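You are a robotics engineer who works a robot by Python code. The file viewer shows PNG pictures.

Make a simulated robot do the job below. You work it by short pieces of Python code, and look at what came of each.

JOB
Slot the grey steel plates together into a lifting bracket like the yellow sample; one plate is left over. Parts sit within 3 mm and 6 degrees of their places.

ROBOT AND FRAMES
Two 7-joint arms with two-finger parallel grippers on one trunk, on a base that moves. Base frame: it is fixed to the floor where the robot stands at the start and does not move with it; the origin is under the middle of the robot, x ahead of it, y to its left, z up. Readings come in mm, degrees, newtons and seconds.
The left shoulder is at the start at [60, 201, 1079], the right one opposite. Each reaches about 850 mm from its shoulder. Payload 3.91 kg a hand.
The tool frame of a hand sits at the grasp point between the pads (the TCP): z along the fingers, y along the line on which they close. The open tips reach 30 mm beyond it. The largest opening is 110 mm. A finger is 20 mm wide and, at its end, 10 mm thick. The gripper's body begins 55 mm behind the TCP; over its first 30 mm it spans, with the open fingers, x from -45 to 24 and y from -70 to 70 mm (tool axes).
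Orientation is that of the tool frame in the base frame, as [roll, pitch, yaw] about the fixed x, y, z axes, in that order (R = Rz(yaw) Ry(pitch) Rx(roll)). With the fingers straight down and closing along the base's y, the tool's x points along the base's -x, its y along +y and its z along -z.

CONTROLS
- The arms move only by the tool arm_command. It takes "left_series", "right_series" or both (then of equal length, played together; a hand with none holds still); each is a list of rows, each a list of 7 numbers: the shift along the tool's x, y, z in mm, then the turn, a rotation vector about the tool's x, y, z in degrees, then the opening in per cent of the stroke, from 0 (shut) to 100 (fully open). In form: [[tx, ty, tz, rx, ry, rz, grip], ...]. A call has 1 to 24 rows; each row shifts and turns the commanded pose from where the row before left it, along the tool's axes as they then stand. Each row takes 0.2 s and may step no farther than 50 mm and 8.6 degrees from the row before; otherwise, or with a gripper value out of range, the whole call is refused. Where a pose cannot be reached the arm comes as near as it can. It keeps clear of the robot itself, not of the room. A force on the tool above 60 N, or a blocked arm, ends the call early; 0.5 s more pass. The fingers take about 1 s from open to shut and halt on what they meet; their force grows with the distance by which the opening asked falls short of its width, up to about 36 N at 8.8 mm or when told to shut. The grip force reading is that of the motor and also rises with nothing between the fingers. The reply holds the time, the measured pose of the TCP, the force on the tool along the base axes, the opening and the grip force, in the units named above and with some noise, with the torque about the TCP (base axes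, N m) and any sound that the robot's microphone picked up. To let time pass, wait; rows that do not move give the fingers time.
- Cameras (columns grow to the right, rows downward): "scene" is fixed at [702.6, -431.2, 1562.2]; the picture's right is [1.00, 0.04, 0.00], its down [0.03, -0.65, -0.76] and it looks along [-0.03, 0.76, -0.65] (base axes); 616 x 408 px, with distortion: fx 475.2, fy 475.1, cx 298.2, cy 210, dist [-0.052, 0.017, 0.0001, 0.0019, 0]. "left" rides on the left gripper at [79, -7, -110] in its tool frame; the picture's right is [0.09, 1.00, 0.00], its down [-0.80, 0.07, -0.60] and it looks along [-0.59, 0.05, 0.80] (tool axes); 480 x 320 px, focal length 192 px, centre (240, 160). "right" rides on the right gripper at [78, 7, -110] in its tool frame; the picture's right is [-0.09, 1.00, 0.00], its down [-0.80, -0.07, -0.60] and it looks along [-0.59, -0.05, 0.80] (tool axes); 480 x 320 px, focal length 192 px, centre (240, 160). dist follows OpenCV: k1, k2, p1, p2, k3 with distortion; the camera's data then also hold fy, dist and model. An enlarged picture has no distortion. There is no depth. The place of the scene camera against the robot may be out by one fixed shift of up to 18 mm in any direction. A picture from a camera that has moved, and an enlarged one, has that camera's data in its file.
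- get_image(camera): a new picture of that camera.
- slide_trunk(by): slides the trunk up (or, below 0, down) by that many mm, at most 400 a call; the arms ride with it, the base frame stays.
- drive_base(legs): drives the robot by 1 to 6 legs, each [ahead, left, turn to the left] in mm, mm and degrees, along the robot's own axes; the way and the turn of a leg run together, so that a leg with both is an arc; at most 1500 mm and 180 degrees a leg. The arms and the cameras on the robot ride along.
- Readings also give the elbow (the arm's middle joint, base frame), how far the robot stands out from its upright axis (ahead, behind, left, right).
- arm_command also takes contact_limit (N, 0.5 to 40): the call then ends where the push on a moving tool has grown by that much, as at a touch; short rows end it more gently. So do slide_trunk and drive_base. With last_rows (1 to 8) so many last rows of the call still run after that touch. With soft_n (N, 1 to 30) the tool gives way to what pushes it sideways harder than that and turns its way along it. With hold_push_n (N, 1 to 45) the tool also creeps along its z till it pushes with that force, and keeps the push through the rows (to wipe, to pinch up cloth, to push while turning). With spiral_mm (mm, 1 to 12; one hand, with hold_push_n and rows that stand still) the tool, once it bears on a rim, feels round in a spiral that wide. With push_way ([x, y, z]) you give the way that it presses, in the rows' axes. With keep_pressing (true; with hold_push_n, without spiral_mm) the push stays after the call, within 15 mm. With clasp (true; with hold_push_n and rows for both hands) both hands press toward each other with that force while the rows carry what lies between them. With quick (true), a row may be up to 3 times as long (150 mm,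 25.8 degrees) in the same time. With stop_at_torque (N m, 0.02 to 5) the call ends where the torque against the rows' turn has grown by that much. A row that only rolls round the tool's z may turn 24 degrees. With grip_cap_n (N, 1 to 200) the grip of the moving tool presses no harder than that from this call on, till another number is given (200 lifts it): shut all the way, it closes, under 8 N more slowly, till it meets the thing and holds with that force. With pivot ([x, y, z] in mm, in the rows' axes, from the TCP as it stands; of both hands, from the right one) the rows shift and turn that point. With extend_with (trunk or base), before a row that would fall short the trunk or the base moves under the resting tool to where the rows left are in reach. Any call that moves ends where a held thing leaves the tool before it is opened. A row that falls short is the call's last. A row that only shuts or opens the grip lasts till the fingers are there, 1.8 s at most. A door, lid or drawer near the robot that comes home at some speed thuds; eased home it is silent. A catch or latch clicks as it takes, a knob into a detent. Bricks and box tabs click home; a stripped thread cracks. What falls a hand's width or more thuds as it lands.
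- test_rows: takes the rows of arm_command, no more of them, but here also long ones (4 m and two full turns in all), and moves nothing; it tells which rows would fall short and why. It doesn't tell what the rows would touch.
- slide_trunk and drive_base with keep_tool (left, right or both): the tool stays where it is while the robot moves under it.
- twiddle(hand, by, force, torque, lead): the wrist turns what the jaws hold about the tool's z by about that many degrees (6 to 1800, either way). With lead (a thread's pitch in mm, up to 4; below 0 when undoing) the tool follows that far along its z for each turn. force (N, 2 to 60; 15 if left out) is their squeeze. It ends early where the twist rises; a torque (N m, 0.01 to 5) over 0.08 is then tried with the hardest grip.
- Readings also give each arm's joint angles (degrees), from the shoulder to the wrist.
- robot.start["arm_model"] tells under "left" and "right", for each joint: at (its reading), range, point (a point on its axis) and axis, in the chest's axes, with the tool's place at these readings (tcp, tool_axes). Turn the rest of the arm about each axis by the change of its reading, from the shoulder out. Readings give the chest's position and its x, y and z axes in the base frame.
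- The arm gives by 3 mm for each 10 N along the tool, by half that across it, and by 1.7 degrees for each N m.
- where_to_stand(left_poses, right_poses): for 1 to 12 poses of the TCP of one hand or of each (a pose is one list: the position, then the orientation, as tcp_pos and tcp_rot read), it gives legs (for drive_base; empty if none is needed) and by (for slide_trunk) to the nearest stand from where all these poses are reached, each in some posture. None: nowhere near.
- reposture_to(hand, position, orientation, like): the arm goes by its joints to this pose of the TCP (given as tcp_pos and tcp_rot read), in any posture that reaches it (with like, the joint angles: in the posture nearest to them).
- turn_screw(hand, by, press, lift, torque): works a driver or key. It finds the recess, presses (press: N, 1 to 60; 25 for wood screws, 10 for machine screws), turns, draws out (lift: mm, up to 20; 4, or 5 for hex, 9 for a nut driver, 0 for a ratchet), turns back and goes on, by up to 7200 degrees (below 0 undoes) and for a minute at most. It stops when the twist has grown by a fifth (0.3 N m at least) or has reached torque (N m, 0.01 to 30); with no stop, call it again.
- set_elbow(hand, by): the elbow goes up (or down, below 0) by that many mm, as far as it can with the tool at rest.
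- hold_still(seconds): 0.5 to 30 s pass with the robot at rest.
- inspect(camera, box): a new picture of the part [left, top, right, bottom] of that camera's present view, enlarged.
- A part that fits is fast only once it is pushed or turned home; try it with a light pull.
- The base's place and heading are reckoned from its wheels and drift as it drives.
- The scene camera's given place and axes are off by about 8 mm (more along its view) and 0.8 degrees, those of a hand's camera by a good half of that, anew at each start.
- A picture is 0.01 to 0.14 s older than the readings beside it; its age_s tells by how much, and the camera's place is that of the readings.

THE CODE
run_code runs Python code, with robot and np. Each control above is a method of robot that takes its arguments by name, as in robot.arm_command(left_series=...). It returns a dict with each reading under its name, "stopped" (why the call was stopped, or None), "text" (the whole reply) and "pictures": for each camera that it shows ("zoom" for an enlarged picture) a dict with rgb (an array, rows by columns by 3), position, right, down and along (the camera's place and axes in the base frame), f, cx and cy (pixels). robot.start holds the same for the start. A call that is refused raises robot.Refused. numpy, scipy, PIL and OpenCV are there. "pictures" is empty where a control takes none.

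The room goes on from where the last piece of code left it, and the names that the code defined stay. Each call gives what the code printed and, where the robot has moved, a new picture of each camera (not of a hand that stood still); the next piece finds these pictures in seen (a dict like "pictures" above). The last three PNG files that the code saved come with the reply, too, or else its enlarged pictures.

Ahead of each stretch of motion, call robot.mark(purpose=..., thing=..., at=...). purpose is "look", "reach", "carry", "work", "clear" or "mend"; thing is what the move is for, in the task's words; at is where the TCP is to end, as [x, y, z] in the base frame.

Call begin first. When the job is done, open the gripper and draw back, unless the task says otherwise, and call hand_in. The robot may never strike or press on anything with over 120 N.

Request:
begin()

```text
The code runs in /workdir/runs/start0.
clock: 0.0
left_tcp_pos: [392.7, 415.9, 1137.8]
left_tcp_rot: [-179.8, 0.0, 180.0]
left_contact_force: [0.0, 0.0, 0.7]
left_ft_torque: [-0.02, 0.0, -0.03]
left_finger_gap: 110.2
left_gripper_force: 0.1
left_joint angles: [13.6, 6.2, -5.4, 86.5, -18.6, 81.1, -17.0]
left_elbow: [98.4, 322.7, 1391.0]
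right_tcp_pos: [376.8, 6.7, 1175.4]
right_tcp_rot: [-180.0, 0.0, -179.9]
right_contact_force: [0.4, -0.7, 0.0]
right_ft_torque: [0.0, 0.02, 0.0]
right_finger_gap: 109.8
right_gripper_force: 0.1
right_joint angles: [-46.4, 24.0, -4.2, 83.8, -13.0, 86.1, 44.9]
right_elbow: [157.6, -216.9, 1402.2]
trunk travel left (down, up): [-523.0, 67.0]
robot x, y, heading: [-0.6, 0.9, -0.0]
stands out: [439.0, 287.0, 486.0, 298.0]
chest position: [1.6, 0.8, 1079.0]
chest axes: [[1.0, 0.0, -0.0014], [0.0, 1.0, -0.0009], [0.0014, 0.0009, 1.0]]
at 0 s; pictures: scene, right, left
```

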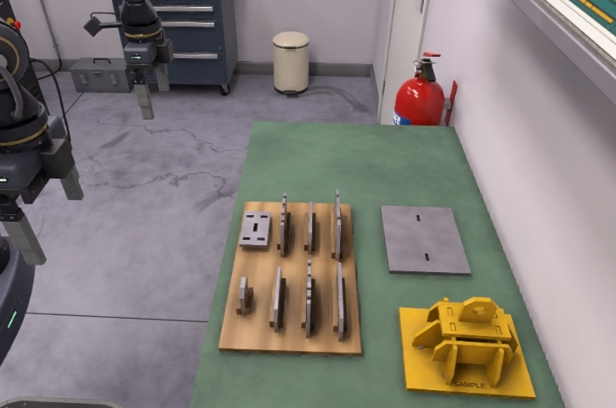

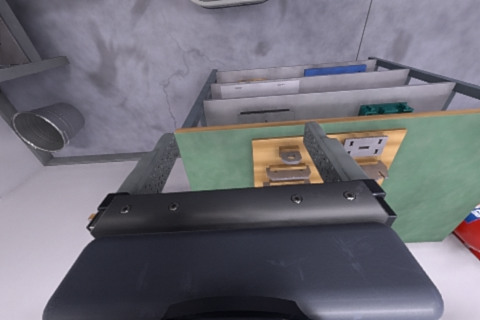

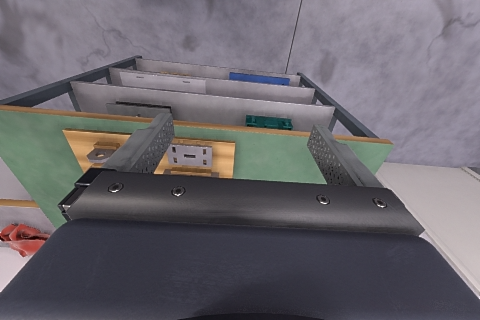

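```python
from PIL import Image
import cv2, json
print(robot.start.keys())
print(robot.start['arm_model'])
def save(p,name):
    Image.fromarray(p['rgb']).save(name)
Z={}
for n,b in dict(sample=[390,285,550,405],rack=[210,180,370,360],base=[370,195,490,285]).items():
    r=robot.inspect(camera='scene',box=b)
    p=r['pictures']['zoom']; Z[n]=p
    print(n,p['rgb'].shape,{k:v for k,v in p.items() if k!='rgb'})
    save(p,n+'.png')
```

```text
dict_keys(['stopped', 'text', 'clock', 'left_tcp_pos', 'left_tcp_rot', 'left_contact_force', 'left_ft_torque', 'left_finger_gap', 'left_gripper_force', 'left_joint angles', 'left_elbow', 'right_tcp_pos', 'right_tcp_rot', 'right_contact_force', 'right_ft_torque', 'right_finger_gap', 'right_gripper_force', 'right_joint angles', 'right_elbow', 'trunk travel left (down, up)', 'robot x, y, heading', 'stands out', 'chest position', 'chest axes', 'pictures', 'arm_model'])
{'left': {'at': [13.56, 6.22, -5.4, 86.47, -18.57, 81.07, -17.0], 'range': [[-129.0, 129.0], [-84.0, 118.0], [-147.0, 147.0], [2.0, 152.0], [-164.0, 164.0], [-115.0, 115.0], [-172.0, 172.0]], 'point': [[58.7, 145.4, -150.8], [58.5, 200.5, 0.5], [69.1, 237.4, 94.3], [93.7, 323.5, 313.3], [188.0, 352.3, 298.0], [388.5, 413.6, 265.5], [388.6, 413.7, 195.5]], 'axis': [[-0.0013, 0.3421, 0.9397], [-0.234, 0.9135, -0.3329], [-0.104, -0.3639, -0.9256], [-0.3238, 0.8923, -0.3144], [-0.945, -0.2889, 0.1533], [-0.2923, 0.9563, 0.0003], [-0.0018, -0.0008, 1.0]], 'slides': [False, False, False, False, False, False, False], 'tcp': [388.9, 413.8, 60.5], 'tool_axes': [[-1.0, 0.0, -0.0018], [0.0, 1.0, 0.0008], [0.0018, 0.0008, -1.0]]}, 'right': {'at': [-46.44, 24.03, -4.19, 83.83, -13.0, 86.06, 44.87], 'range': [[-129.0, 129.0], [-84.0, 118.0], [-147.0, 147.0], [2.0, 152.0], [-164.0, 164.0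], [-115.0, 115.0], [-172.0, 172.0]], 'point': [[58.7, -147.0, -151.0], [58.5, -202.4, 0.1], [86.8, -206.1, 97.4], [152.9, -214.8, 324.4], [223.5, -144.5, 317.8], [373.5, 4.9, 303.6], [373.6, 5.0, 233.6]], 'axis': [[0.0013, 0.3437, -0.9391], [-0.725, 0.6471, 0.2359], [0.2793, -0.0368, 0.9595], [-0.6771, 0.701, 0.224], [0.707, 0.7041, -0.0667], [-0.7057, 0.7085, -0.0004], [0.0017, 0.0011, -1.0]], 'slides': [False, False, False, False, False, False, False], 'tcp': [373.8, 5.1, 98.6], 'tool_axes': [[-1.0, -0.0002, -0.0017], [-0.0002, 1.0, 0.0011], [0.0017, 0.0011, -1.0]]}}
sample (411, 616, 3) {'position': array([ 702.6, -431.2, 1562.2]), 'right': array([0.9991, 0.0431, 0.    ]), 'down': array([ 0.028 , -0.6488, -0.7604]), 'along': array([-0.0328,  0.7597, -0.6494]), 'f': 1580.5, 'cx': -271.0, 'cy': -250.3, 'age_s': 0.04}
rack (411, 616, 3) {'position': array([ 702.6, -431.2, 1562.2]), 'right': array([0.9991, 0.0431, 0.    ]), 'down': array([ 0.028 , -0.6488, -0.7604]), 'along': array([-0.0328,  0.7597, -0.6494]), 'f': 1076.5, 'cx': 327.2, 'cy': 68.1, 'age_s': 0.04}
base (411, 616, 3) {'position': array([ 702.6, -431.2, 1562.2]), 'right': array([0.9991, 0.0431, 0.    ]), 'down': array([ 0.028 , -0.6488, -0.7604]), 'along': array([-0.0328,  0.7597, -0.6494]), 'f': 2153.0, 'cx': -292.3, 'cy': 68.3, 'age_s': 0.04}
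at 0 s; pictures: sample.png, rack.png, base.png
```

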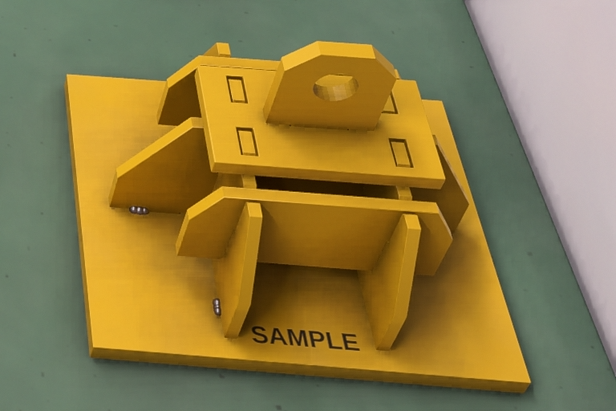

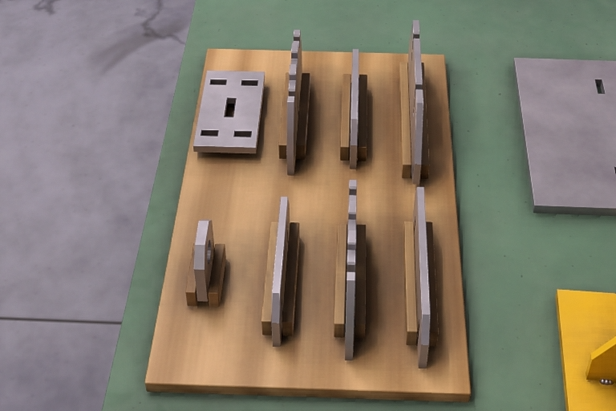

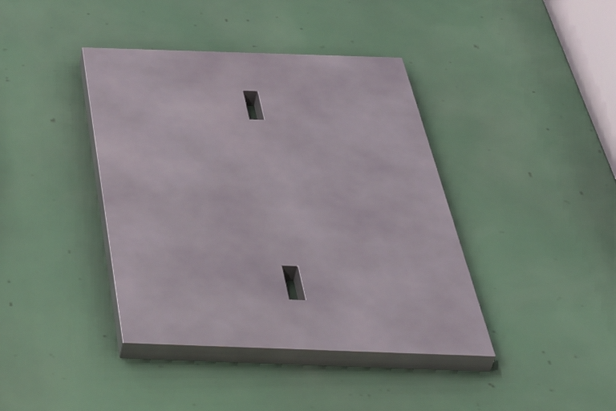

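```python
def zoom(cam,b,n=None):
    r=robot.inspect(camera=cam,box=b)
    p=r['pictures']['zoom']
    if n: Z[n]=p; save(p,n+'.png')
    return p
zoom('scene',[265,185,365,270],'r_far');zoom('scene',[260,255,365,345],'r_near');zoom('scene',[410,290,525,395],'s2')
```

```text
at 0 s; pictures: r_far.png, r_near.png, s2.png
```

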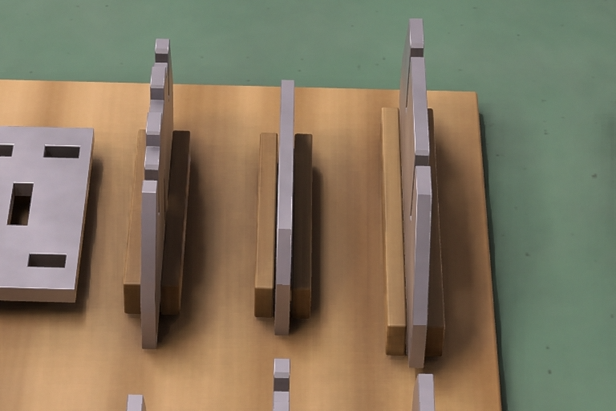

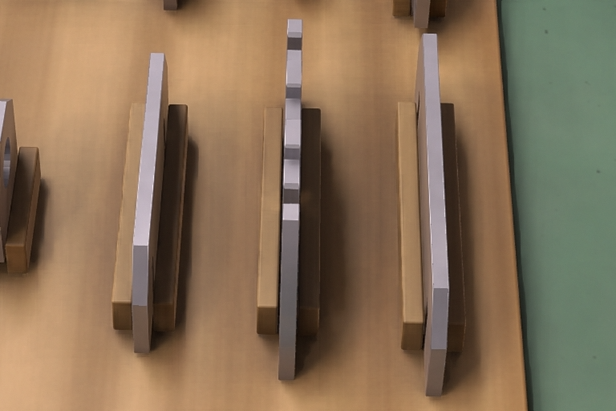

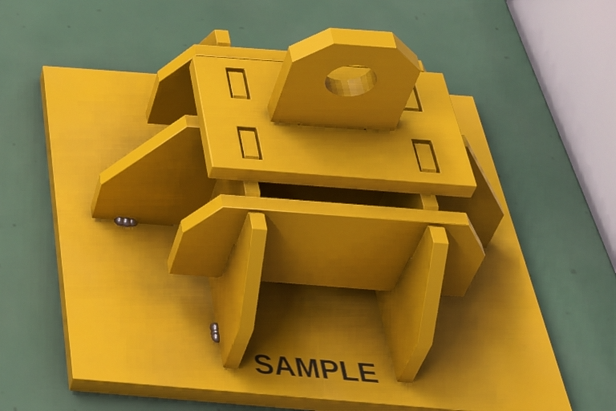

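```python
zoom('right',[240,120,420,200],'h_r');zoom('left',[60,115,240,195],'h_l');zoom('scene',[225,200,290,325],'r_l')
for k in ['left','right']:
    print({a:b for a,b in robot.start['pictures'][k].items() if a!='rgb'})
```

```text
{'position': array([ 313.9,  408.8, 1248. ]), 'right': array([-0.0889,  0.996 , -0.0013]), 'down': array([0.8024, 0.0723, 0.5924]), 'along': array([ 0.59  ,  0.0516, -0.8057]), 'f': 191.5, 'cx': 240.0, 'cy': 160.0, 'age_s': 0.044}
{'position': array([ 299.1,   14.5, 1285.1]), 'right': array([8.830e-02, 9.961e-01, 4.000e-04]), 'down': array([ 0.8019, -0.0713,  0.5931]), 'along': array([ 0.5909, -0.052 , -0.8051]), 'f': 191.5, 'cx': 240.0, 'cy': 160.0, 'age_s': 0.029}
at 0 s; pictures: h_r.png, h_l.png, r_l.png
```

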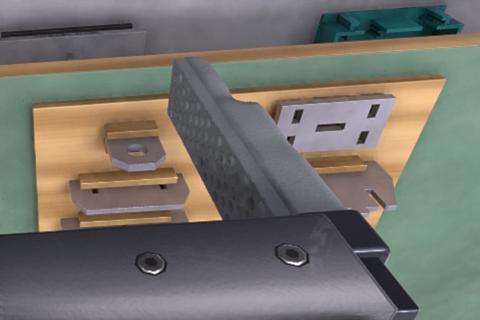

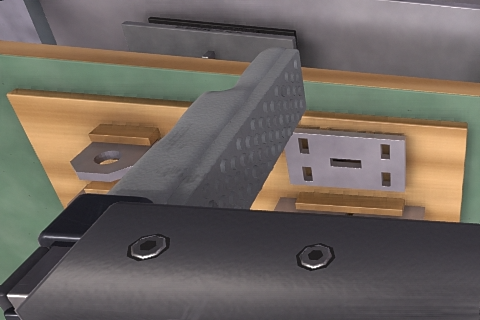

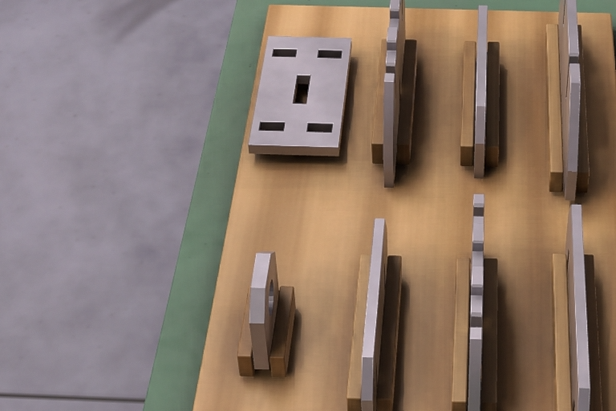

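```python
np.set_printoptions(precision=1,suppress=True)
def ray(p,u,v):
    d=np.array(p['along'])+np.array(p['right'])*(u-p['cx'])/p['f']+np.array(p['down'])*(v-p['cy'])/p.get('fy',p['f'])
    return np.array(p['position'],float),d/np.linalg.norm(d)
def proj(p,X):
    d=np.array(X,float)-p['position']; z=d@p['along']
    return np.array([p['cx']+p['f']*(d@p['right'])/z, p['cy']+p['f']*(d@p['down'])/z]).T
def tri(obs):
    A=np.zeros((3,3));b=np.zeros(3);R=[ray(*o) for o in obs]
    for o,d in R:
        M=np.eye(3)-np.outer(d,d);A+=M;b+=M@o
    X=np.linalg.solve(A,b)
    return X,[round(float(np.linalg.norm(np.cross(X-o,d))),1) for o,d in R]
def onp(p,u,v,val,ax=2):
    o,d=ray(p,u,v);return o+d*(val-o[ax])/d[ax]
print(tri([(Z['rack'],146,383),(Z['h_r'],33,106),(Z['h_l'],8,94)]))
print(tri([(Z['h_r'],33,106),(Z['h_l'],8,94)]))
print(tri([(Z['rack'],207,49),(Z['h_r'],446,80),(Z['h_l'],467,127)]))
print(tri([(Z['h_r'],446,80),(Z['h_l'],467,127)]))
print('cap ctr',tri([(Z['r_l'],302,90),(Z['h_r'],330,127),(Z['h_l'],346,163)]))
print('cap ctr',tri([(Z['h_r'],330,127),(Z['h_l'],346,163)]))
```

```text
(array([549.8,  24.5, 858.4]), [3.2, 0.9, 2.7])
(array([552.6,  24.4, 856.2]), [0.5, 0.5])
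(array([549. , 412.3, 861.1]), [6.0, 8.7, 5.5])
(array([560.4, 418. , 846.5]), [3.2, 3.2])
cap ctr (array([584.5, 308.3, 876.7]), [4.9, 5.9, 4.6])
cap ctr (array([593.9, 310.1, 866.5]), [1.0, 1.0])
at 0 s; pictures: none, as the robot has not moved
```

```python
print('board',[onp(Z['rack'],*q,858) for q in [(146,383),(470,393),(447,55),(207,49)]])
print('base',[onp(Z['base'],*q,856) for q in [(122,343),(497,356),(401,58),(82,47),(253,105),(293,283)]])
print('sample base',[onp(Z['sample'],*q,856) for q in [(91,347),(531,381),(442,101),(66,74)]])
for z in [920,930,940]:
    print('sample cap',z,[onp(Z['s2'],*q,z) for q in [(211,166),(477,186),(442,74),(194,57)]])
print('cap',[onp(Z['r_l'],*q,876) for q in [(249,145),(340,148),(351,39),(266,37)]])
for n,q in dict(n1=(142,352),n2=(287,379),n3=(434,395)).items(): print(n,onp(Z['r_near'],*q,860))
for n,q in dict(f1=(149,348),f2=(282,334),f3=(419,367)).items(): print(n,onp(Z['r_far'],*q,860))
```

```text
board [array([546.9,  23.3, 858. ]), array([789.3,  25.2, 858. ]), array([788.5, 418.5, 858. ]), array([542.2, 417.5, 858. ])]
base [array([856.8, 217.1, 856. ]), array([1019.7,  216.5,  856. ]), array([1018.4,  418.2,  856. ]), array([857.3, 419.9, 856. ]), array([937.9, 378.6, 856. ]), array([937.9, 257. , 856. ])]
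sample base [array([858.4, -35.9, 856. ]), array([1062.2,  -44.1,  856. ]), array([1068.6,  116.7,  856. ]), array([865.7, 126.2, 856. ])]
sample cap 920 [array([915.3,  26.3, 920. ]), array([1023.6,   21.2,  920. ]), array([1025.6,   78.7,  920. ]), array([918.6,  83.4, 920. ])]
sample cap 930 [array([912. ,  19.2, 930. ]), array([1018.6,   14.1,  930. ]), array([1020.5,   70.7,  930. ]), array([915.2,  75.4, 930. ])]
sample cap 940 [array([908.7,  12. , 940. ]), array([1013.6,    7.1,  940. ]), array([1015.5,   62.8,  940. ]), array([911.9,  67.3, 940. ])]
cap [array([551.9, 258.1, 876. ]), array([609.2, 257.9, 876. ]), array([606.9, 362.5, 876. ]), array([549.2, 362. , 876. ])]
n1 [642.4  58.7 860. ]
n2 [698.6  48.9 860. ]
n3 [754.4  44.3 860. ]
f1 [640.7 241.  860. ]
f2 [696.6 251.6 860. ]
f3 [754.4 234.9 860. ]
at 0 s; pictures: none, as the robot has not moved
```

```python
from scipy.spatial.transform import Rotation as Rot
for yaw in [90,-90]:
    poses=[[938,318,930,180,0,yaw],[938,318,1050,180,0,yaw],[938,350,940,180,0,180],[938,285,1040,180,0,180],[580,310,880,180,0,yaw],[585,125,900,180,0,yaw],[698,125,920,180,0,yaw]]
    r=robot.where_to_stand(left_poses=poses); print(yaw,r['text'])
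    r=robot.where_to_stand(right_poses=poses); print('R',yaw,r['text'])
P=robot.start['pictures']
for z in [0,100,200,300]:
    print(z,onp(P['right'],230,7,z),onp(P['scene'],115,403,z))
print('table edge',onp(P['right'],177,130,846),onp(P['right'],478,110,846),onp(P['left'],392,142,846))
print('legs',onp(P['right'],215,70,0),onp(P['right'],372,58,0),onp(P['left'],137,56,0),onp(P['left'],300,73,0))
zoom('right',[150,0,330,120],'a');zoom('scene',[0,200,300,408],'b')
```

```text
90 legs: [[225.0, 150.0, 0.0], [0.0, 0.0, -30.0]]
by: 0.0
R 90 legs: [[225.0, 375.0, 0.0], [0.0, 0.0, 90.0]]
by: 0.0
-90 legs: [[225.0, 150.0, 0.0], [0.0, 0.0, -30.0]]
by: 0.0
R -90 legs: [[225.0, 375.0, 0.0], [0.0, 0.0, 90.0]]
by: 0.0
0 [244.4 -32.8   0. ] [ 39.8 350.5   0. ]
100 [248.7 -29.1 100. ] [ 82.2 300.5 100. ]
200 [253.  -25.4 200. ] [124.6 250.4 200. ]
300 [257.2 -21.7 300. ] [167.1 200.4 300. ]
table edge [ 512.4 -165.7  846. ] [523.9 565.8 846. ] [520.9 798.2 846. ]
legs [ 539.2 -161.6    0. ] [556.7 785.7   0. ] [ 537.7 -170.9    0. ] [543.3 792.8   0. ]
at 0 s; pictures: scene, a.png, b.png
```

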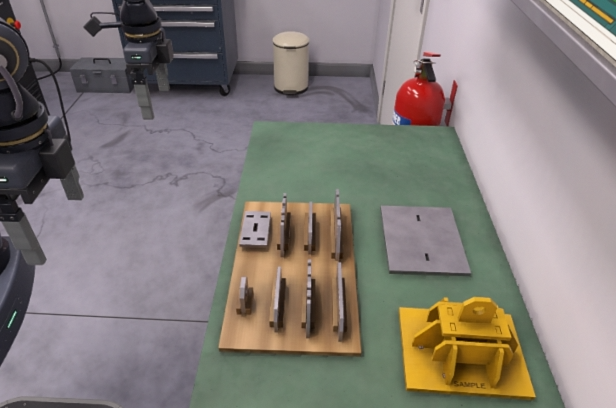

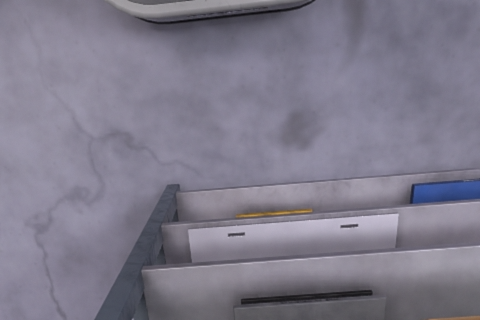

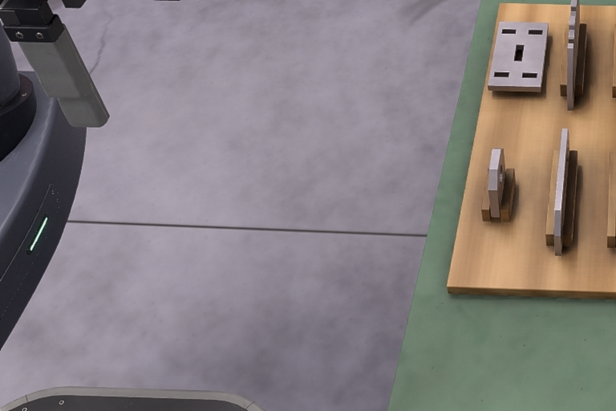

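```python
from scipy.optimize import least_squares
AM=robot.start['arm_model']
def fk(q,hand='left',pts=False):
    m=AM[hand];R=np.eye(3);t=np.zeros(3);out=[]
    for i in range(7):
        a=np.array(m['axis'][i]);a/=np.linalg.norm(a);p=np.array(m['point'][i])
        out.append(R@p+t)
        Ri=Rot.from_rotvec(a*np.radians(q[i]-m['at'][i])).as_matrix()
        t=t+R@(p-Ri@p);R=R@Ri
    X=R@np.array(m['tcp'])+t;RR=R@np.array(m['tool_axes']).T
    return (X,RR,out) if pts else (X,RR)
def Rrpy(r): return Rot.from_euler('xyz',r,degrees=True).as_matrix()
def ik(X,R,q0,hand='left'):
    rg=np.array(AM[hand]['range']);mid=rg.mean(1);hw=(rg[:,1]-rg[:,0])/2
    def f(q):
        x,r=fk(q,hand)
        return np.r_[x-X,300*Rot.from_matrix(r@R.T).as_rotvec(),0.5*((q-mid)/hw)**3,0.002*(q-q0)]
    s=least_squares(f,np.clip(q0,rg[:,0]+1,rg[:,1]-1),bounds=(rg[:,0],rg[:,1]))
    return s.x,np.linalg.norm(s.fun[:6]),np.min(np.minimum(s.x-rg[:,0],rg[:,1]-s.x))
print(Rrpy([180,0,90]))
poses=[[754,317,915,90],[754,317,1020,90],[938,318,915,90],[938,318,1040,90],[938,283,915,180],[938,283,1020,180],[938,353,915,180],[580,310,895,90],[585,125,920,90],[698,125,920,90],[641,317,915,90]]
q0=np.array(AM['left']['at'])
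for st in [(210,300,-45),(210,350,-45),(210,250,-35),(210,400,-60)]:
    Rb=Rot.from_euler('z',st[2],degrees=True).as_matrix();c=np.array([st[0],st[1],1079])
    print(st,'shoulder',c+Rb@[60,201,0])
    for p in poses:
        q,e,m=ik(Rb.T@(np.array(p[:3])-c),Rb.T@Rrpy([180,0,p[3]]),q0)
        print('  ',p,q,round(e,1),round(m))
```

```text
[[ 0.  1.  0.]
 [ 1. -0. -0.]
 [ 0.  0. -1.]]
(210, 300, -45) shoulder [ 394.6  399.7 1079. ]
   [754, 317, 915, 90] [ 28.4  21.9  -0.2 110.2 -27.   41.4 -54.1] 0.0 42
   [754, 317, 1020, 90] [ 19.3   9.9  -4.5 104.6 -20.6  59.  -58.9] 0.0 47
   [938, 318, 915, 90] [ 34.2  43.9   1.2  63.6 -19.8  62.6 -70.7] 0.0 52
   [938, 318, 1040, 90] [ 26.9  35.9  -5.1  55.5 -14.5  78.7 -74.2] 0.0 36
   [938, 283, 915, 180] [ 22.8  46.7 -14.4  61.5  -7.4  62.3  16.1] 0.0 53
   [938, 283, 1020, 180] [ 18.7  39.7 -16.4  55.2  -7.   76.   15.6] 0.0 39
   [938, 353, 915, 180] [ 29.4  42.9 -14.5  65.   -6.5  60.5   8.6] 0.0 55
   [580, 310, 895, 90] [ 11.4  13.7  -5.3 142.8 -46.8  25.  -18.4] 0.0 9
   [585, 125, 920, 90] [ -9.4  31.4   3.3 117.3 -33.5  40.9  -5.3] 0.0 35
   [698, 125, 920, 90] [  2.2  35.4   2.1 101.1 -29.5  47.4 -24.5] 0.0 51
   [641, 317, 915, 90] [ 19.   12.1  -3.5 132.2 -34.3  32.8 -38.8] 0.0 20
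(210, 350, -45) shoulder [ 394.6  449.7 1079. ]
   [754, 317, 915, 90] [ 22.2  25.7   0.9 107.1 -28.3  43.3 -46.3] 0.0 45
   [754, 317, 1020, 90] [ 14.6  14.3  -1.9 101.6 -21.7  60.2 -51.2] 0.0 50
   [938, 318, 915, 90] [ 28.6  47.1   0.2  60.3 -19.7  64.2 -66.2] 0.0 51
   [938, 318, 1040, 90] [ 21.6  39.5  -6.1  51.8 -14.3  80.2 -69.6] 0.0 35
   [938, 283, 915, 180] [ 18.6  50.4 -14.1  57.   -7.8  64.6  20.9] 0.0 50
   [938, 283, 1020, 180] [ 14.7  43.8 -16.1  50.4  -7.1  78.3  20.3] 0.0 37
   [938, 353, 915, 180] [ 24.6  45.4 -14.4  62.8  -7.2  61.6  14. ] 0.0 53
   [580, 310, 895, 90] [  3.6  19.6  -2.6 137.9 -44.7  27.6 -10.1] 0.0 14
   [585, 125, 920, 90] [-13.4  37.5   3.1 108.5 -31.   44.3  -4.6] 0.0 44
   [698, 125, 920, 90] [ -2.5  41.2   1.7  92.9 -27.7  50.8 -22.5] 0.0 59
   [641, 317, 915, 90] [ 12.6  17.3  -0.5 128.3 -35.2  35.  -28.8] 0.0 24
(210, 250, -35) shoulder [ 374.4  380.2 1079. ]
   [754, 317, 915, 90] [ 24.8  25.7   3.2 106.7 -29.4  43.9 -56.2] 0.0 45
   [754, 317, 1020, 90] [ 16.6  14.3  -0.5 101.2 -22.   60.4 -61.8] 0.0 51
   [938, 318, 915, 90] [ 26.8  49.3   1.7  57.5 -21.2  65.9 -73.2] 0.0 49
   [938, 318, 1040, 90] [ 19.7  42.   -4.9  48.7 -15.2  81.7 -76.9] 0.0 33
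   [938, 283, 915, 180] [ 16.8  51.7 -12.6  55.7  -9.2  65.3  14.3] 0.0 50
   [938, 283, 1020, 180] [ 12.7  45.4 -15.1  49.   -7.9  79.   13.3] 0.0 36
   [938, 353, 915, 180] [ 23.3  48.2 -12.6  58.5  -8.7  63.9   7.2] 0.0 51
   [580, 310, 895, 90] [ 11.4  15.6  -2.2 140.7 -46.5  26.4 -26. ] 0.0 11
   [585, 125, 920, 90] [-12.1  32.8   5.9 118.1 -35.1  41.2  -8.6] 0.0 34
   [698, 125, 920, 90] [ -1.9  37.8   4.3 100.5 -31.   48.2 -27.4] 0.0 51
   [641, 317, 915, 90] [ 17.8  15.    0.1 129.5 -35.3  34.5 -43.5] 0.0 23
(210, 400, -60) shoulder [ 414.1  448.5 1079. ]
   [754, 317, 915, 90] [ 31.3  19.5  -4.7 111.1 -23.2  40.  -49. ] 0.0 41
   [754, 317, 1020, 90] [ 21.8   7.3  -9.1 105.5 -18.9  58.3 -52. ] 0.0 46
   [938, 318, 915, 90] [ 42.3  39.8  -1.3  66.8 -15.8  60.5 -67. ] 0.0 55
   [938, 318, 1040, 90] [ 35.6  31.4  -7.   58.9 -11.7  76.9 -69.7] 0.0 38
   [938, 283, 915, 180] [ 30.7  43.1 -16.7  63.7  -4.   61.   19.8] 0.0 54
   [938, 283, 1020, 180] [ 27.   35.8 -18.2  57.6  -4.7  74.9  20.1] 0.0 40
   [938, 353, 915, 180] [ 36.8  38.7 -17.5  69.1  -2.5  58.2  11.9] 0.0 57
   [580, 310, 895, 90] [  9.9  14.3  -8.1 140.9 -43.8  25.1  -7.6] 0.0 11
   [585, 125, 920, 90] [ -4.9  32.1  -0.8 110.7 -29.5  42.8  -2.9] 0.0 41
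   [698, 125, 920, 90] [  7.6  35.   -1.4  96.2 -25.6  48.6 -21.6] 0.0 56
   [641, 317, 915, 90] [ 19.4  11.3  -6.8 131.7 -32.3  32.3 -29.1] 0.0 20
at 0 s; pictures: none, as the robot has not moved
```

```python
robot.mark(purpose='reach',thing='grey steel plates',at=[777,356,1138])
r=robot.drive_base(legs=[[205,340,0]]);print(r['text'])
S1=r
```

```text
clock: 2.5
left_tcp_pos: [598.3, 756.6, 1138.4]
left_tcp_rot: [-179.8, 0.0, 180.0]
left_contact_force: [0.1, 0.2, 0.4]
left_ft_torque: [0.01, 0.04, -0.03]
left_finger_gap: 110.2
left_gripper_force: 0.1
left_joint angles: [13.5, 6.1, -5.3, 86.5, -18.6, 81.2, -16.9]
left_elbow: [299.3, 665.6, 1392.7]
right_tcp_pos: [583.5, 347.4, 1177.1]
right_tcp_rot: [-180.0, 0.0, -179.8]
right_contact_force: [-0.5, -0.6, 0.4]
right_ft_torque: [0.02, 0.0, 0.0]
right_finger_gap: 109.8
right_gripper_force: 0.1
right_joint angles: [-46.4, 23.9, -4.2, 83.9, -13.0, 86.1, 44.9]
right_elbow: [362.2, 129.4, 1404.6]
trunk travel left (down, up): [-523.0, 67.0]
robot x, y, heading: [202.6, 339.1, 0.1]
stands out: [438.0, 287.0, 484.0, 299.0]
chest position: [207.3, 342.2, 1078.9]
chest axes: [[1.0, 0.0011, -0.0011], [-0.0011, 1.0, -0.0004], [0.0011, 0.0004, 1.0]]
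at 3 s; pictures: scene, right, left
```

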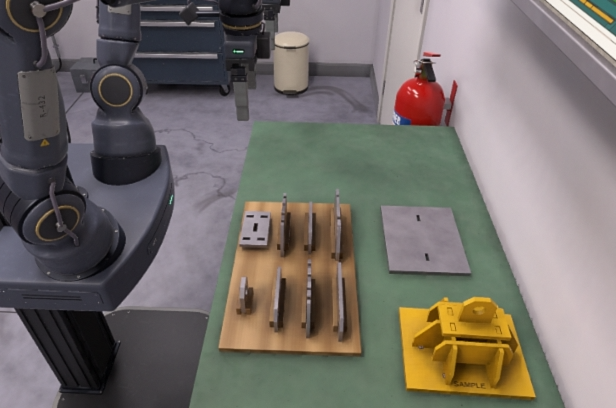

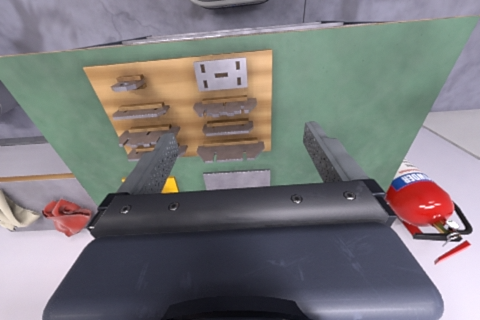

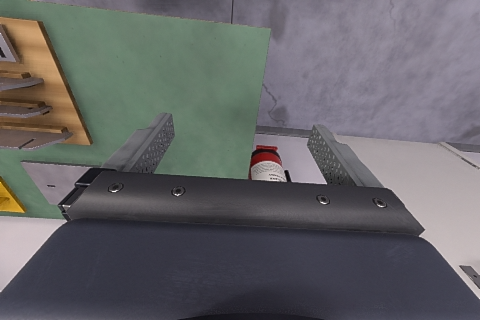

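```python
def big(p,name,s=2,rot=False):
    a=cv2.resize(p['rgb'],None,fx=s,fy=s,interpolation=cv2.INTER_CUBIC)
    if rot: a=a[::-1,::-1]
    Image.fromarray(a).save(name)
for n,b in dict(p_far=[180,90,285,168],p_near=[100,95,195,165],p_cap=[180,50,270,110]).items():
    Z[n]=zoom('right',b);big(Z[n],n+'.png')
Z['p_lug']=zoom('right',[85,60,165,115])
Z['p_base']=zoom('right',[190,135,280,195])
```

```text
at 3 s; pictures: p_far.png, p_near.png, p_cap.png
```

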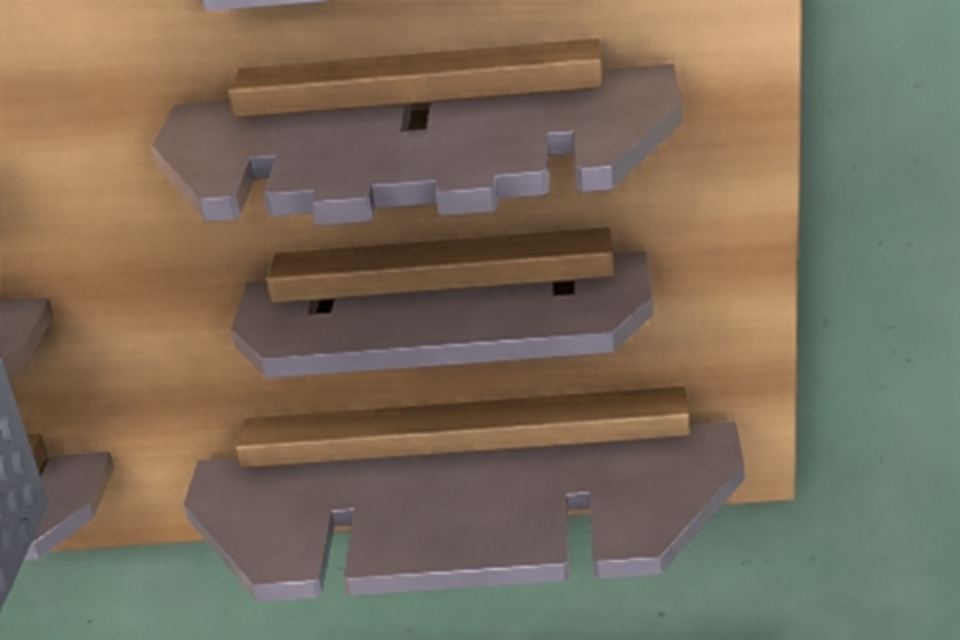

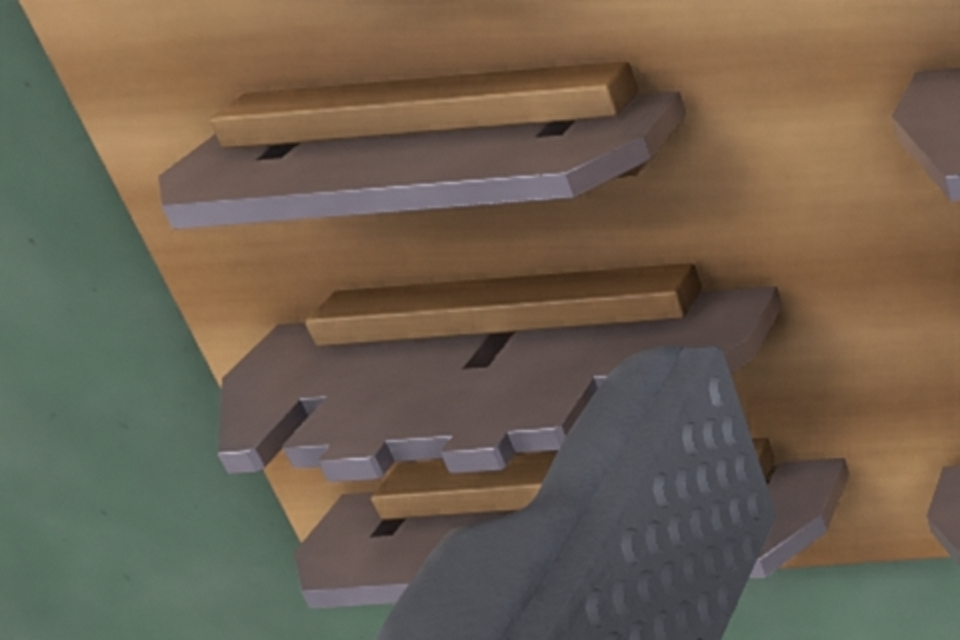

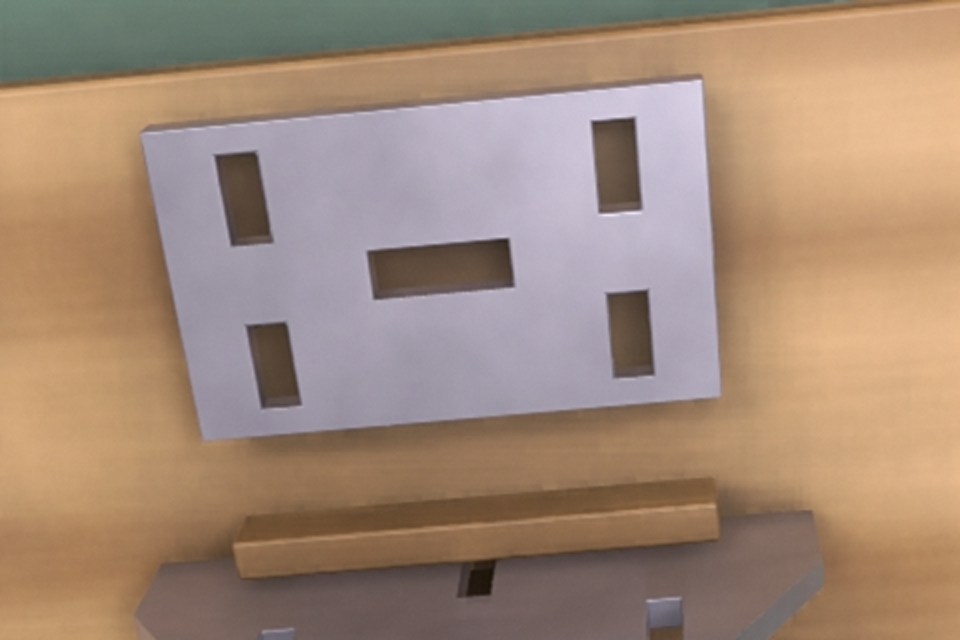

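```python
def b2(u,v,s=2): return ((u+.5)/s-.5,(v+.5)/s-.5)
def show(p,pts,val,ax=0,s=2):
    for q in pts: print('  ',q,onp(p,*b2(*q,s),val,ax))
print('cap tri',tri([(Z['p_cap'],*b2(441,268)),(Z['h_r'],330,127)]), tri([(Z['p_cap'],*b2(441,268)),(Z['r_l'],302,90)]))
print('spine top tri',tri([(Z['p_far'],*b2(254,586)),(Z['r_far'],415,181)]))
print('spine');show(Z['p_far'],[(197,462),(186,505),(254,586),(321,581),(332,511),(353,510),(346,579),(565,564),(566,494),(590,492),(593,562),(662,558),(745,468),(735,423)],753)
print('tie f2');show(Z['p_far'],[(246,284),(232,328),(264,360),(615,334),(653,298),(645,253),(308,315),(332,313),(552,297),(575,295)],695)
print('rib f1');show(Z['p_far'],[(173,107),(153,146),(202,200),(235,197),(266,193),(313,203),(371,197),(437,192),(494,187),(548,169),(577,167),(612,165),(683,104),(674,65),(401,132),(428,129),(252,157),(573,131)],639)
print('tie n1');show(Z['p_near'],[(160,179),(164,206),(567,173),(643,140),(680,92),(256,161),(283,158),(536,138),(564,135)],640)
print('n3');show(Z['p_near'],[(340,496),(298,544),(304,591),(370,538),(395,535),(841,460),(824,518)],753)
```

```text
cap tri (array([594.7, 309.6, 867.6]), [0.4, 0.4]) (array([586.1, 308.9, 880.2]), [6.5, 6.5])
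spine top tri (array([750.1, 255.9, 947.3]), [1.9, 1.9])
spine
   (197, 462) [753.  228.4 880. ]
   (186, 505) [753.  229.4 903.6]
   (254, 586) [753.  256.1 946.3]
   (321, 581) [753.  274.4 946.1]
   (332, 511) [753.  273.7 912.3]
   (353, 510) [753.  279.8 912.6]
   (346, 579) [753.  281.2 946. ]
   (565, 564) [753.  340.4 946.1]
   (566, 494) [753.  341.1 912.2]
   (590, 492) [753. 348. 912.]
   (593, 562) [753. 348. 946.]
   (662, 558) [753.  366.4 946.4]
   (745, 468) [753.  392.7 905.3]
   (735, 423) [753.  392.3 880.2]
tie f2
   (246, 284) [695.  255.4 881.3]
   (232, 328) [695.  255.7 907.9]
   (264, 360) [695.  267.2 927.5]
   (615, 334) [695.  357.9 928. ]
   (653, 298) [695.  368.6 909.5]
   (645, 253) [695.  367.9 881.6]
   (308, 315) [695.  275.8 903.7]
   (332, 313) [695.  282.4 903.6]
   (552, 297) [695.  341.9 904.3]
   (575, 295) [695.  348.1 904.2]
rib f1
   (173, 107) [639.  249.6 893.6]
   (153, 146) [639.  249.9 920.2]
   (202, 200) [639.  268.3 956.4]
   (235, 197) [639.  275.7 956.2]
   (266, 193) [639.  282.5 955.4]
   (313, 203) [639.  294.  963.2]
   (371, 197) [639.  306.7 962.5]
   (437, 192) [639.  321.2 962.7]
   (494, 187) [639.  333.6 962.5]
   (548, 169) [639.  345.4 954.9]
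   (577, 167) [639.  351.8 955.1]
   (612, 165) [639.  359.5 955.6]
   (683, 104) [639.  377.5 921.9]
   (674, 65) [639.  377.2 894.1]
   (401, 132) [639.  310.5 924.8]
   (428, 129) [639.  316.9 924.3]
   (252, 157) [639.  276.  932.9]
   (573, 131) [639.  351.3 933.4]
tie n1
   (160, 179) [640.   83.2 917.9]
   (164, 206) [640.   93.2 934.4]
   (567, 173) [640.  182.3 934.7]
   (643, 140) [640.  193.7 918.9]
   (680, 92) [640.  193.1 889.7]
   (256, 161) [640.  102.1 911.7]
   (283, 158) [640.  108.2 911.2]
   (536, 138) [640.  167.1 912. ]
   (564, 135) [640.  173.3 911.6]
n3
   (340, 496) [753.   53.5 870.7]
   (298, 544) [753.   52.9 894.5]
   (304, 591) [753.   65.9 917.7]
   (370, 538) [753.   73.  894.1]
   (395, 535) [753.   79.7 893.5]
   (841, 460) [753.  198.3 871.3]
   (824, 518) [753.  200.4 900.5]
at 3 s; pictures: none, as the robot has not moved
```

```python
robot.mark(purpose='reach',thing='grey steel plate (spine)',at=[777,356,1138])
r=robot.drive_base(legs=[[0,0,-45]]);print(r['text'])
S2=r
```

```text
clock: 4.9
left_tcp_pos: [777.1, 358.9, 1138.7]
left_tcp_rot: [-179.9, -0.2, 135.0]
left_contact_force: [0.0, 0.1, -0.2]
left_ft_torque: [-0.03, 0.0, -0.01]
left_finger_gap: 110.2
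left_gripper_force: 0.0
left_joint angles: [13.5, 6.2, -5.4, 86.5, -18.6, 81.2, -16.9]
left_elbow: [502.7, 506.1, 1391.7]
right_tcp_pos: [479.2, 79.2, 1175.5]
right_tcp_rot: [-180.0, -0.1, 135.1]
right_contact_force: [0.1, 0.6, 0.0]
right_ft_torque: [-0.02, 0.01, 0.0]
right_finger_gap: 109.8
right_gripper_force: 0.1
right_joint angles: [-46.4, 24.0, -4.2, 83.8, -13.0, 86.1, 44.9]
right_elbow: [166.0, 83.3, 1405.9]
trunk travel left (down, up): [-523.0, 67.0]
robot x, y, heading: [211.8, 343.0, -45.1]
stands out: [439.0, 287.0, 485.0, 298.0]
chest position: [209.0, 341.7, 1078.8]
chest axes: [[0.7075, -0.7067, -0.0014], [0.7067, 0.7075, -0.0008], [0.0016, -0.0005, 1.0]]
at 5 s; pictures: scene, right, left
```

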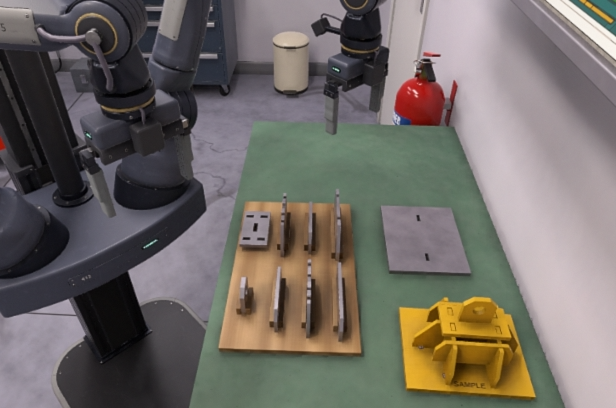

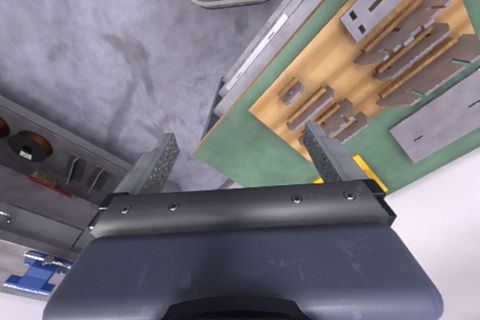

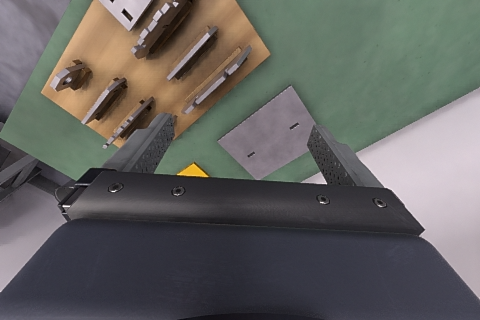

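```python
import time,pickle
V={}
def snap(cam,name,box=None,s=4):
    W,H=(616,408) if cam=='scene' else (480,320)
    if box is None: box=[0,0,480,210]
    tw,th=W/s,H/s
    nx=int(np.ceil((box[2]-box[0]-2)/(tw-2)));ny=int(np.ceil((box[3]-box[1]-2)/(th-2)))
    xs=np.linspace(box[0],max(box[0],box[2]-tw),nx);ys=np.linspace(box[1],max(box[1],box[3]-th),ny)
    f0,cx0,cy0=(475.2,298.2,210.) if cam=='scene' else (191.5,240.,160.)
    out=dict(f=f0*s,cx=(cx0-box[0])*s,cy=(cy0-box[1])*s,cam=cam)
    w,h=int((box[2]-box[0])*s),int((box[3]-box[1])*s)
    acc=np.zeros((h,w,3),np.float32);wt=np.zeros((h,w),np.float32);ps=[]
    for y in ys:
        for x in xs:
            x0,y0=int(min(round(x),W-tw)),int(min(round(y),H-th))
            r=robot.inspect(camera=cam,box=[x0,y0,x0+int(round(tw)),y0+int(round(th))]);p=r['pictures']['zoom'];ps.append(p)
            k=out['f']/p['f'];M=np.array([[k,0,out['cx']-k*p['cx']],[0,k,out['cy']-k*p['cy']]])
            acc+=cv2.warpAffine(p['rgb'].astype(np.float32),M,(w,h),flags=cv2.INTER_LINEAR)
            wt+=cv2.warpAffine(np.ones(p['rgb'].shape[:2],np.float32),M,(w,h),flags=cv2.INTER_LINEAR)
    out['rgb']=np.clip(acc/np.maximum(wt,1e-3)[...,None],0,255).astype(np.uint8)
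    for k in ['position','right','down','along']: out[k]=np.mean([p[k] for p in ps],0)
    out['sd']=np.std([p['position'] for p in ps],0);out['tiles']=[(p['f'],p['cx'],p['cy']) for p in ps]
    V[name]=out;save(out,name+'.png');return out
t=time.time()
r=robot.inspect(camera='left',box=[0,0,120,80]);print(r.keys(),r['text'])
o=snap('left','L0',[20,0,340,190]);print(o['position'],o['sd'],o['tiles'],time.time()-t)
o=snap('right','R0',[240,0,480,190]);print(o['position'],o['sd'])
o=snap('scene','S0',[200,180,550,408]);print(time.time()-t)
```

```text
dict_keys(['stopped', 'text', '4.00 times; it has an f, cx and cy of its own', 'pictures']) 4.00 times; it has an f, cx and cy of its own
[ 719.2  409.  1247.8] [0. 0. 0.] [(766.1, 880.0, 640.0), (766.1, 480.0, 640.0), (766.1, 80.0, 640.0), (766.1, 880.0, 420.0), (766.1, 480.0, 420.0), (766.1, 80.0, 420.0), (766.1, 880.0, 200.0), (766.1, 480.0, 200.0), (766.1, 80.0, 200.0)] 4.730690002441406
[ 428.7  139.7 1286.1] [0. 0. 0.]
15.465456008911133
at 5 s; pictures: L0.png, R0.png, S0.png
```

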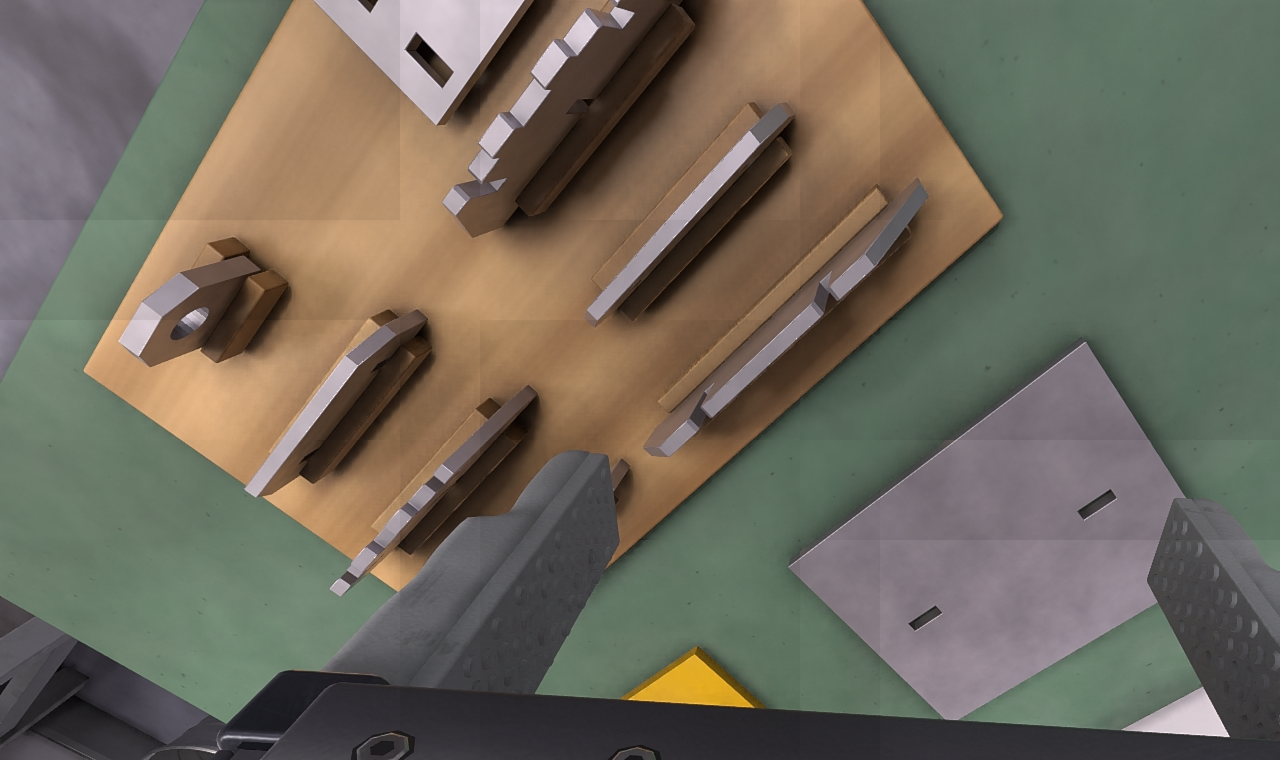

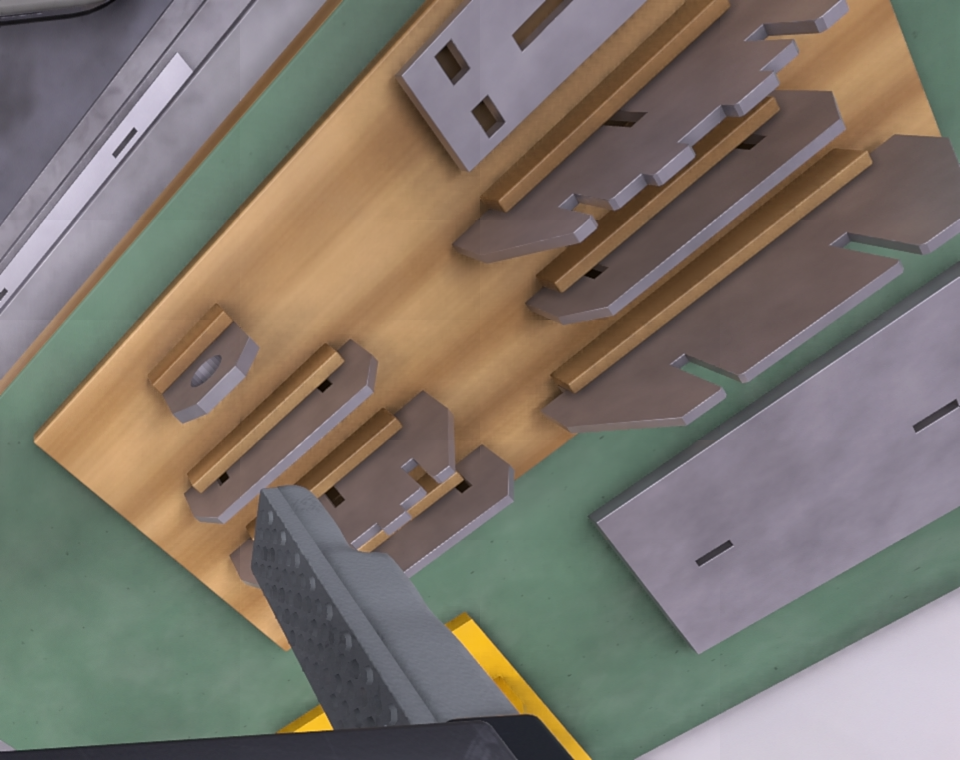

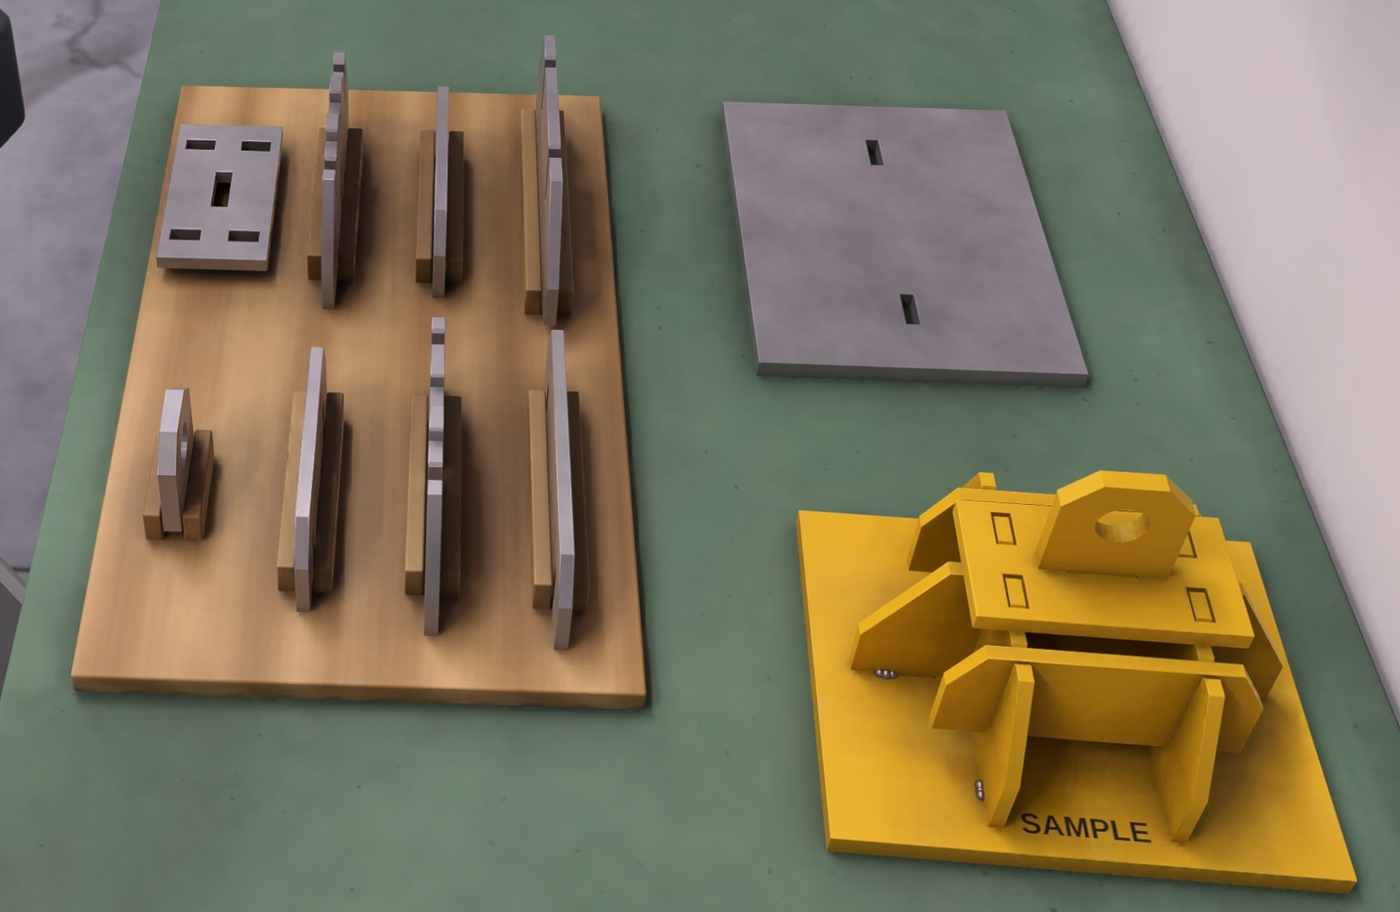

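```python
np.set_printoptions(precision=4,suppress=True)
for i in range(3):
    r=robot.get_image(camera='left');p=r['pictures']['left'];print(r['text'],p['position'],p['along'],p['right'])
for s in [robot.start,S1,S2]:
    for h in ['left','right']:
        p=s['pictures'][h] if h in s['pictures'] else None
        if p is None: continue
        R=Rrpy(s[h+'_tcp_rot']);print(h,R.T@(p['position']-np.array(s[h+'_tcp_pos'])),R.T@p['right'],R.T@p['along'])
r=robot.hold_still(seconds=0.5);print(r['text'])
r2=robot.get_image(camera='left');p=r2['pictures']['left'];print(p['position'],p['along'],p['right'])
R=Rrpy(r['left_tcp_rot']);print(R.T@(p['position']-np.array(r['left_tcp_pos'])),R.T@p['right'],R.T@p['along'])
last=r
```

```text
taken [ 719.2  409.  1247.8] [ 0.4552 -0.3805 -0.8049] [0.6414 0.7672 0.0001]
taken [ 719.2  409.  1247.8] [ 0.4552 -0.3805 -0.8049] [0.6414 0.7672 0.0001]
taken [ 719.2  409.  1247.8] [ 0.4552 -0.3805 -0.8049] [0.6414 0.7672 0.0001]
left [  78.8      -7.4846 -110.1745] [ 0.0889  0.996  -0.0022] [-0.59    0.0544  0.8055]
right [  77.6863    7.9356 -109.7   ] [-0.09    0.9959 -0.0004] [-0.5908 -0.053   0.8051]
clock: 5.4
left_tcp_pos: [777.3, 358.7, 1137.7]
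left_tcp_rot: [-179.9, -0.1, 135.1]
left_contact_force: [0.0, 0.5, -0.2]
left_mean force: [-0.19, -0.18, 0.18]
left_ft_torque: [-0.03, -0.01, 0.02]
left_finger_gap: 110.2
left_gripper_force: 0.2
left_joint angles: [13.5, 6.2, -5.4, 86.5, -18.5, 81.1, -16.9]
left_elbow: [502.7, 506.1, 1391.7]
right_tcp_pos: [479.7, 79.5, 1175.4]
right_tcp_rot: [180.0, -0.2, 135.1]
right_contact_force: [0.0, 0.2, 0.2]
right_mean force: [-0.25, -0.15, -0.06]
right_ft_torque: [-0.01, -0.01, -0.01]
right_finger_gap: 109.8
right_gripper_force: 0.0
right_joint angles: [-46.4, 24.1, -4.2, 83.8, -13.0, 86.2, 44.9]
right_elbow: [167.0, 79.9, 1403.7]
trunk travel left (down, up): [-523.0, 67.0]
robot x, y, heading: [211.8, 343.0, -45.0]
stands out: [439.0, 287.0, 485.0, 298.0]
chest position: [209.0, 341.9, 1078.8]
chest axes: [[0.7082, -0.7061, -0.0014], [0.7061, 0.7082, -0.0009], [0.0016, -0.0004, 1.0]]
[ 718.4  409.8 1247.8] [ 0.4551 -0.3813 -0.8046] [ 0.641   0.7676 -0.0011]
[  77.9833   -5.5716 -109.9545] [ 0.0878  0.9962 -0.0005] [-0.5929  0.0526  0.8035]
at 5 s; pictures: scene
```

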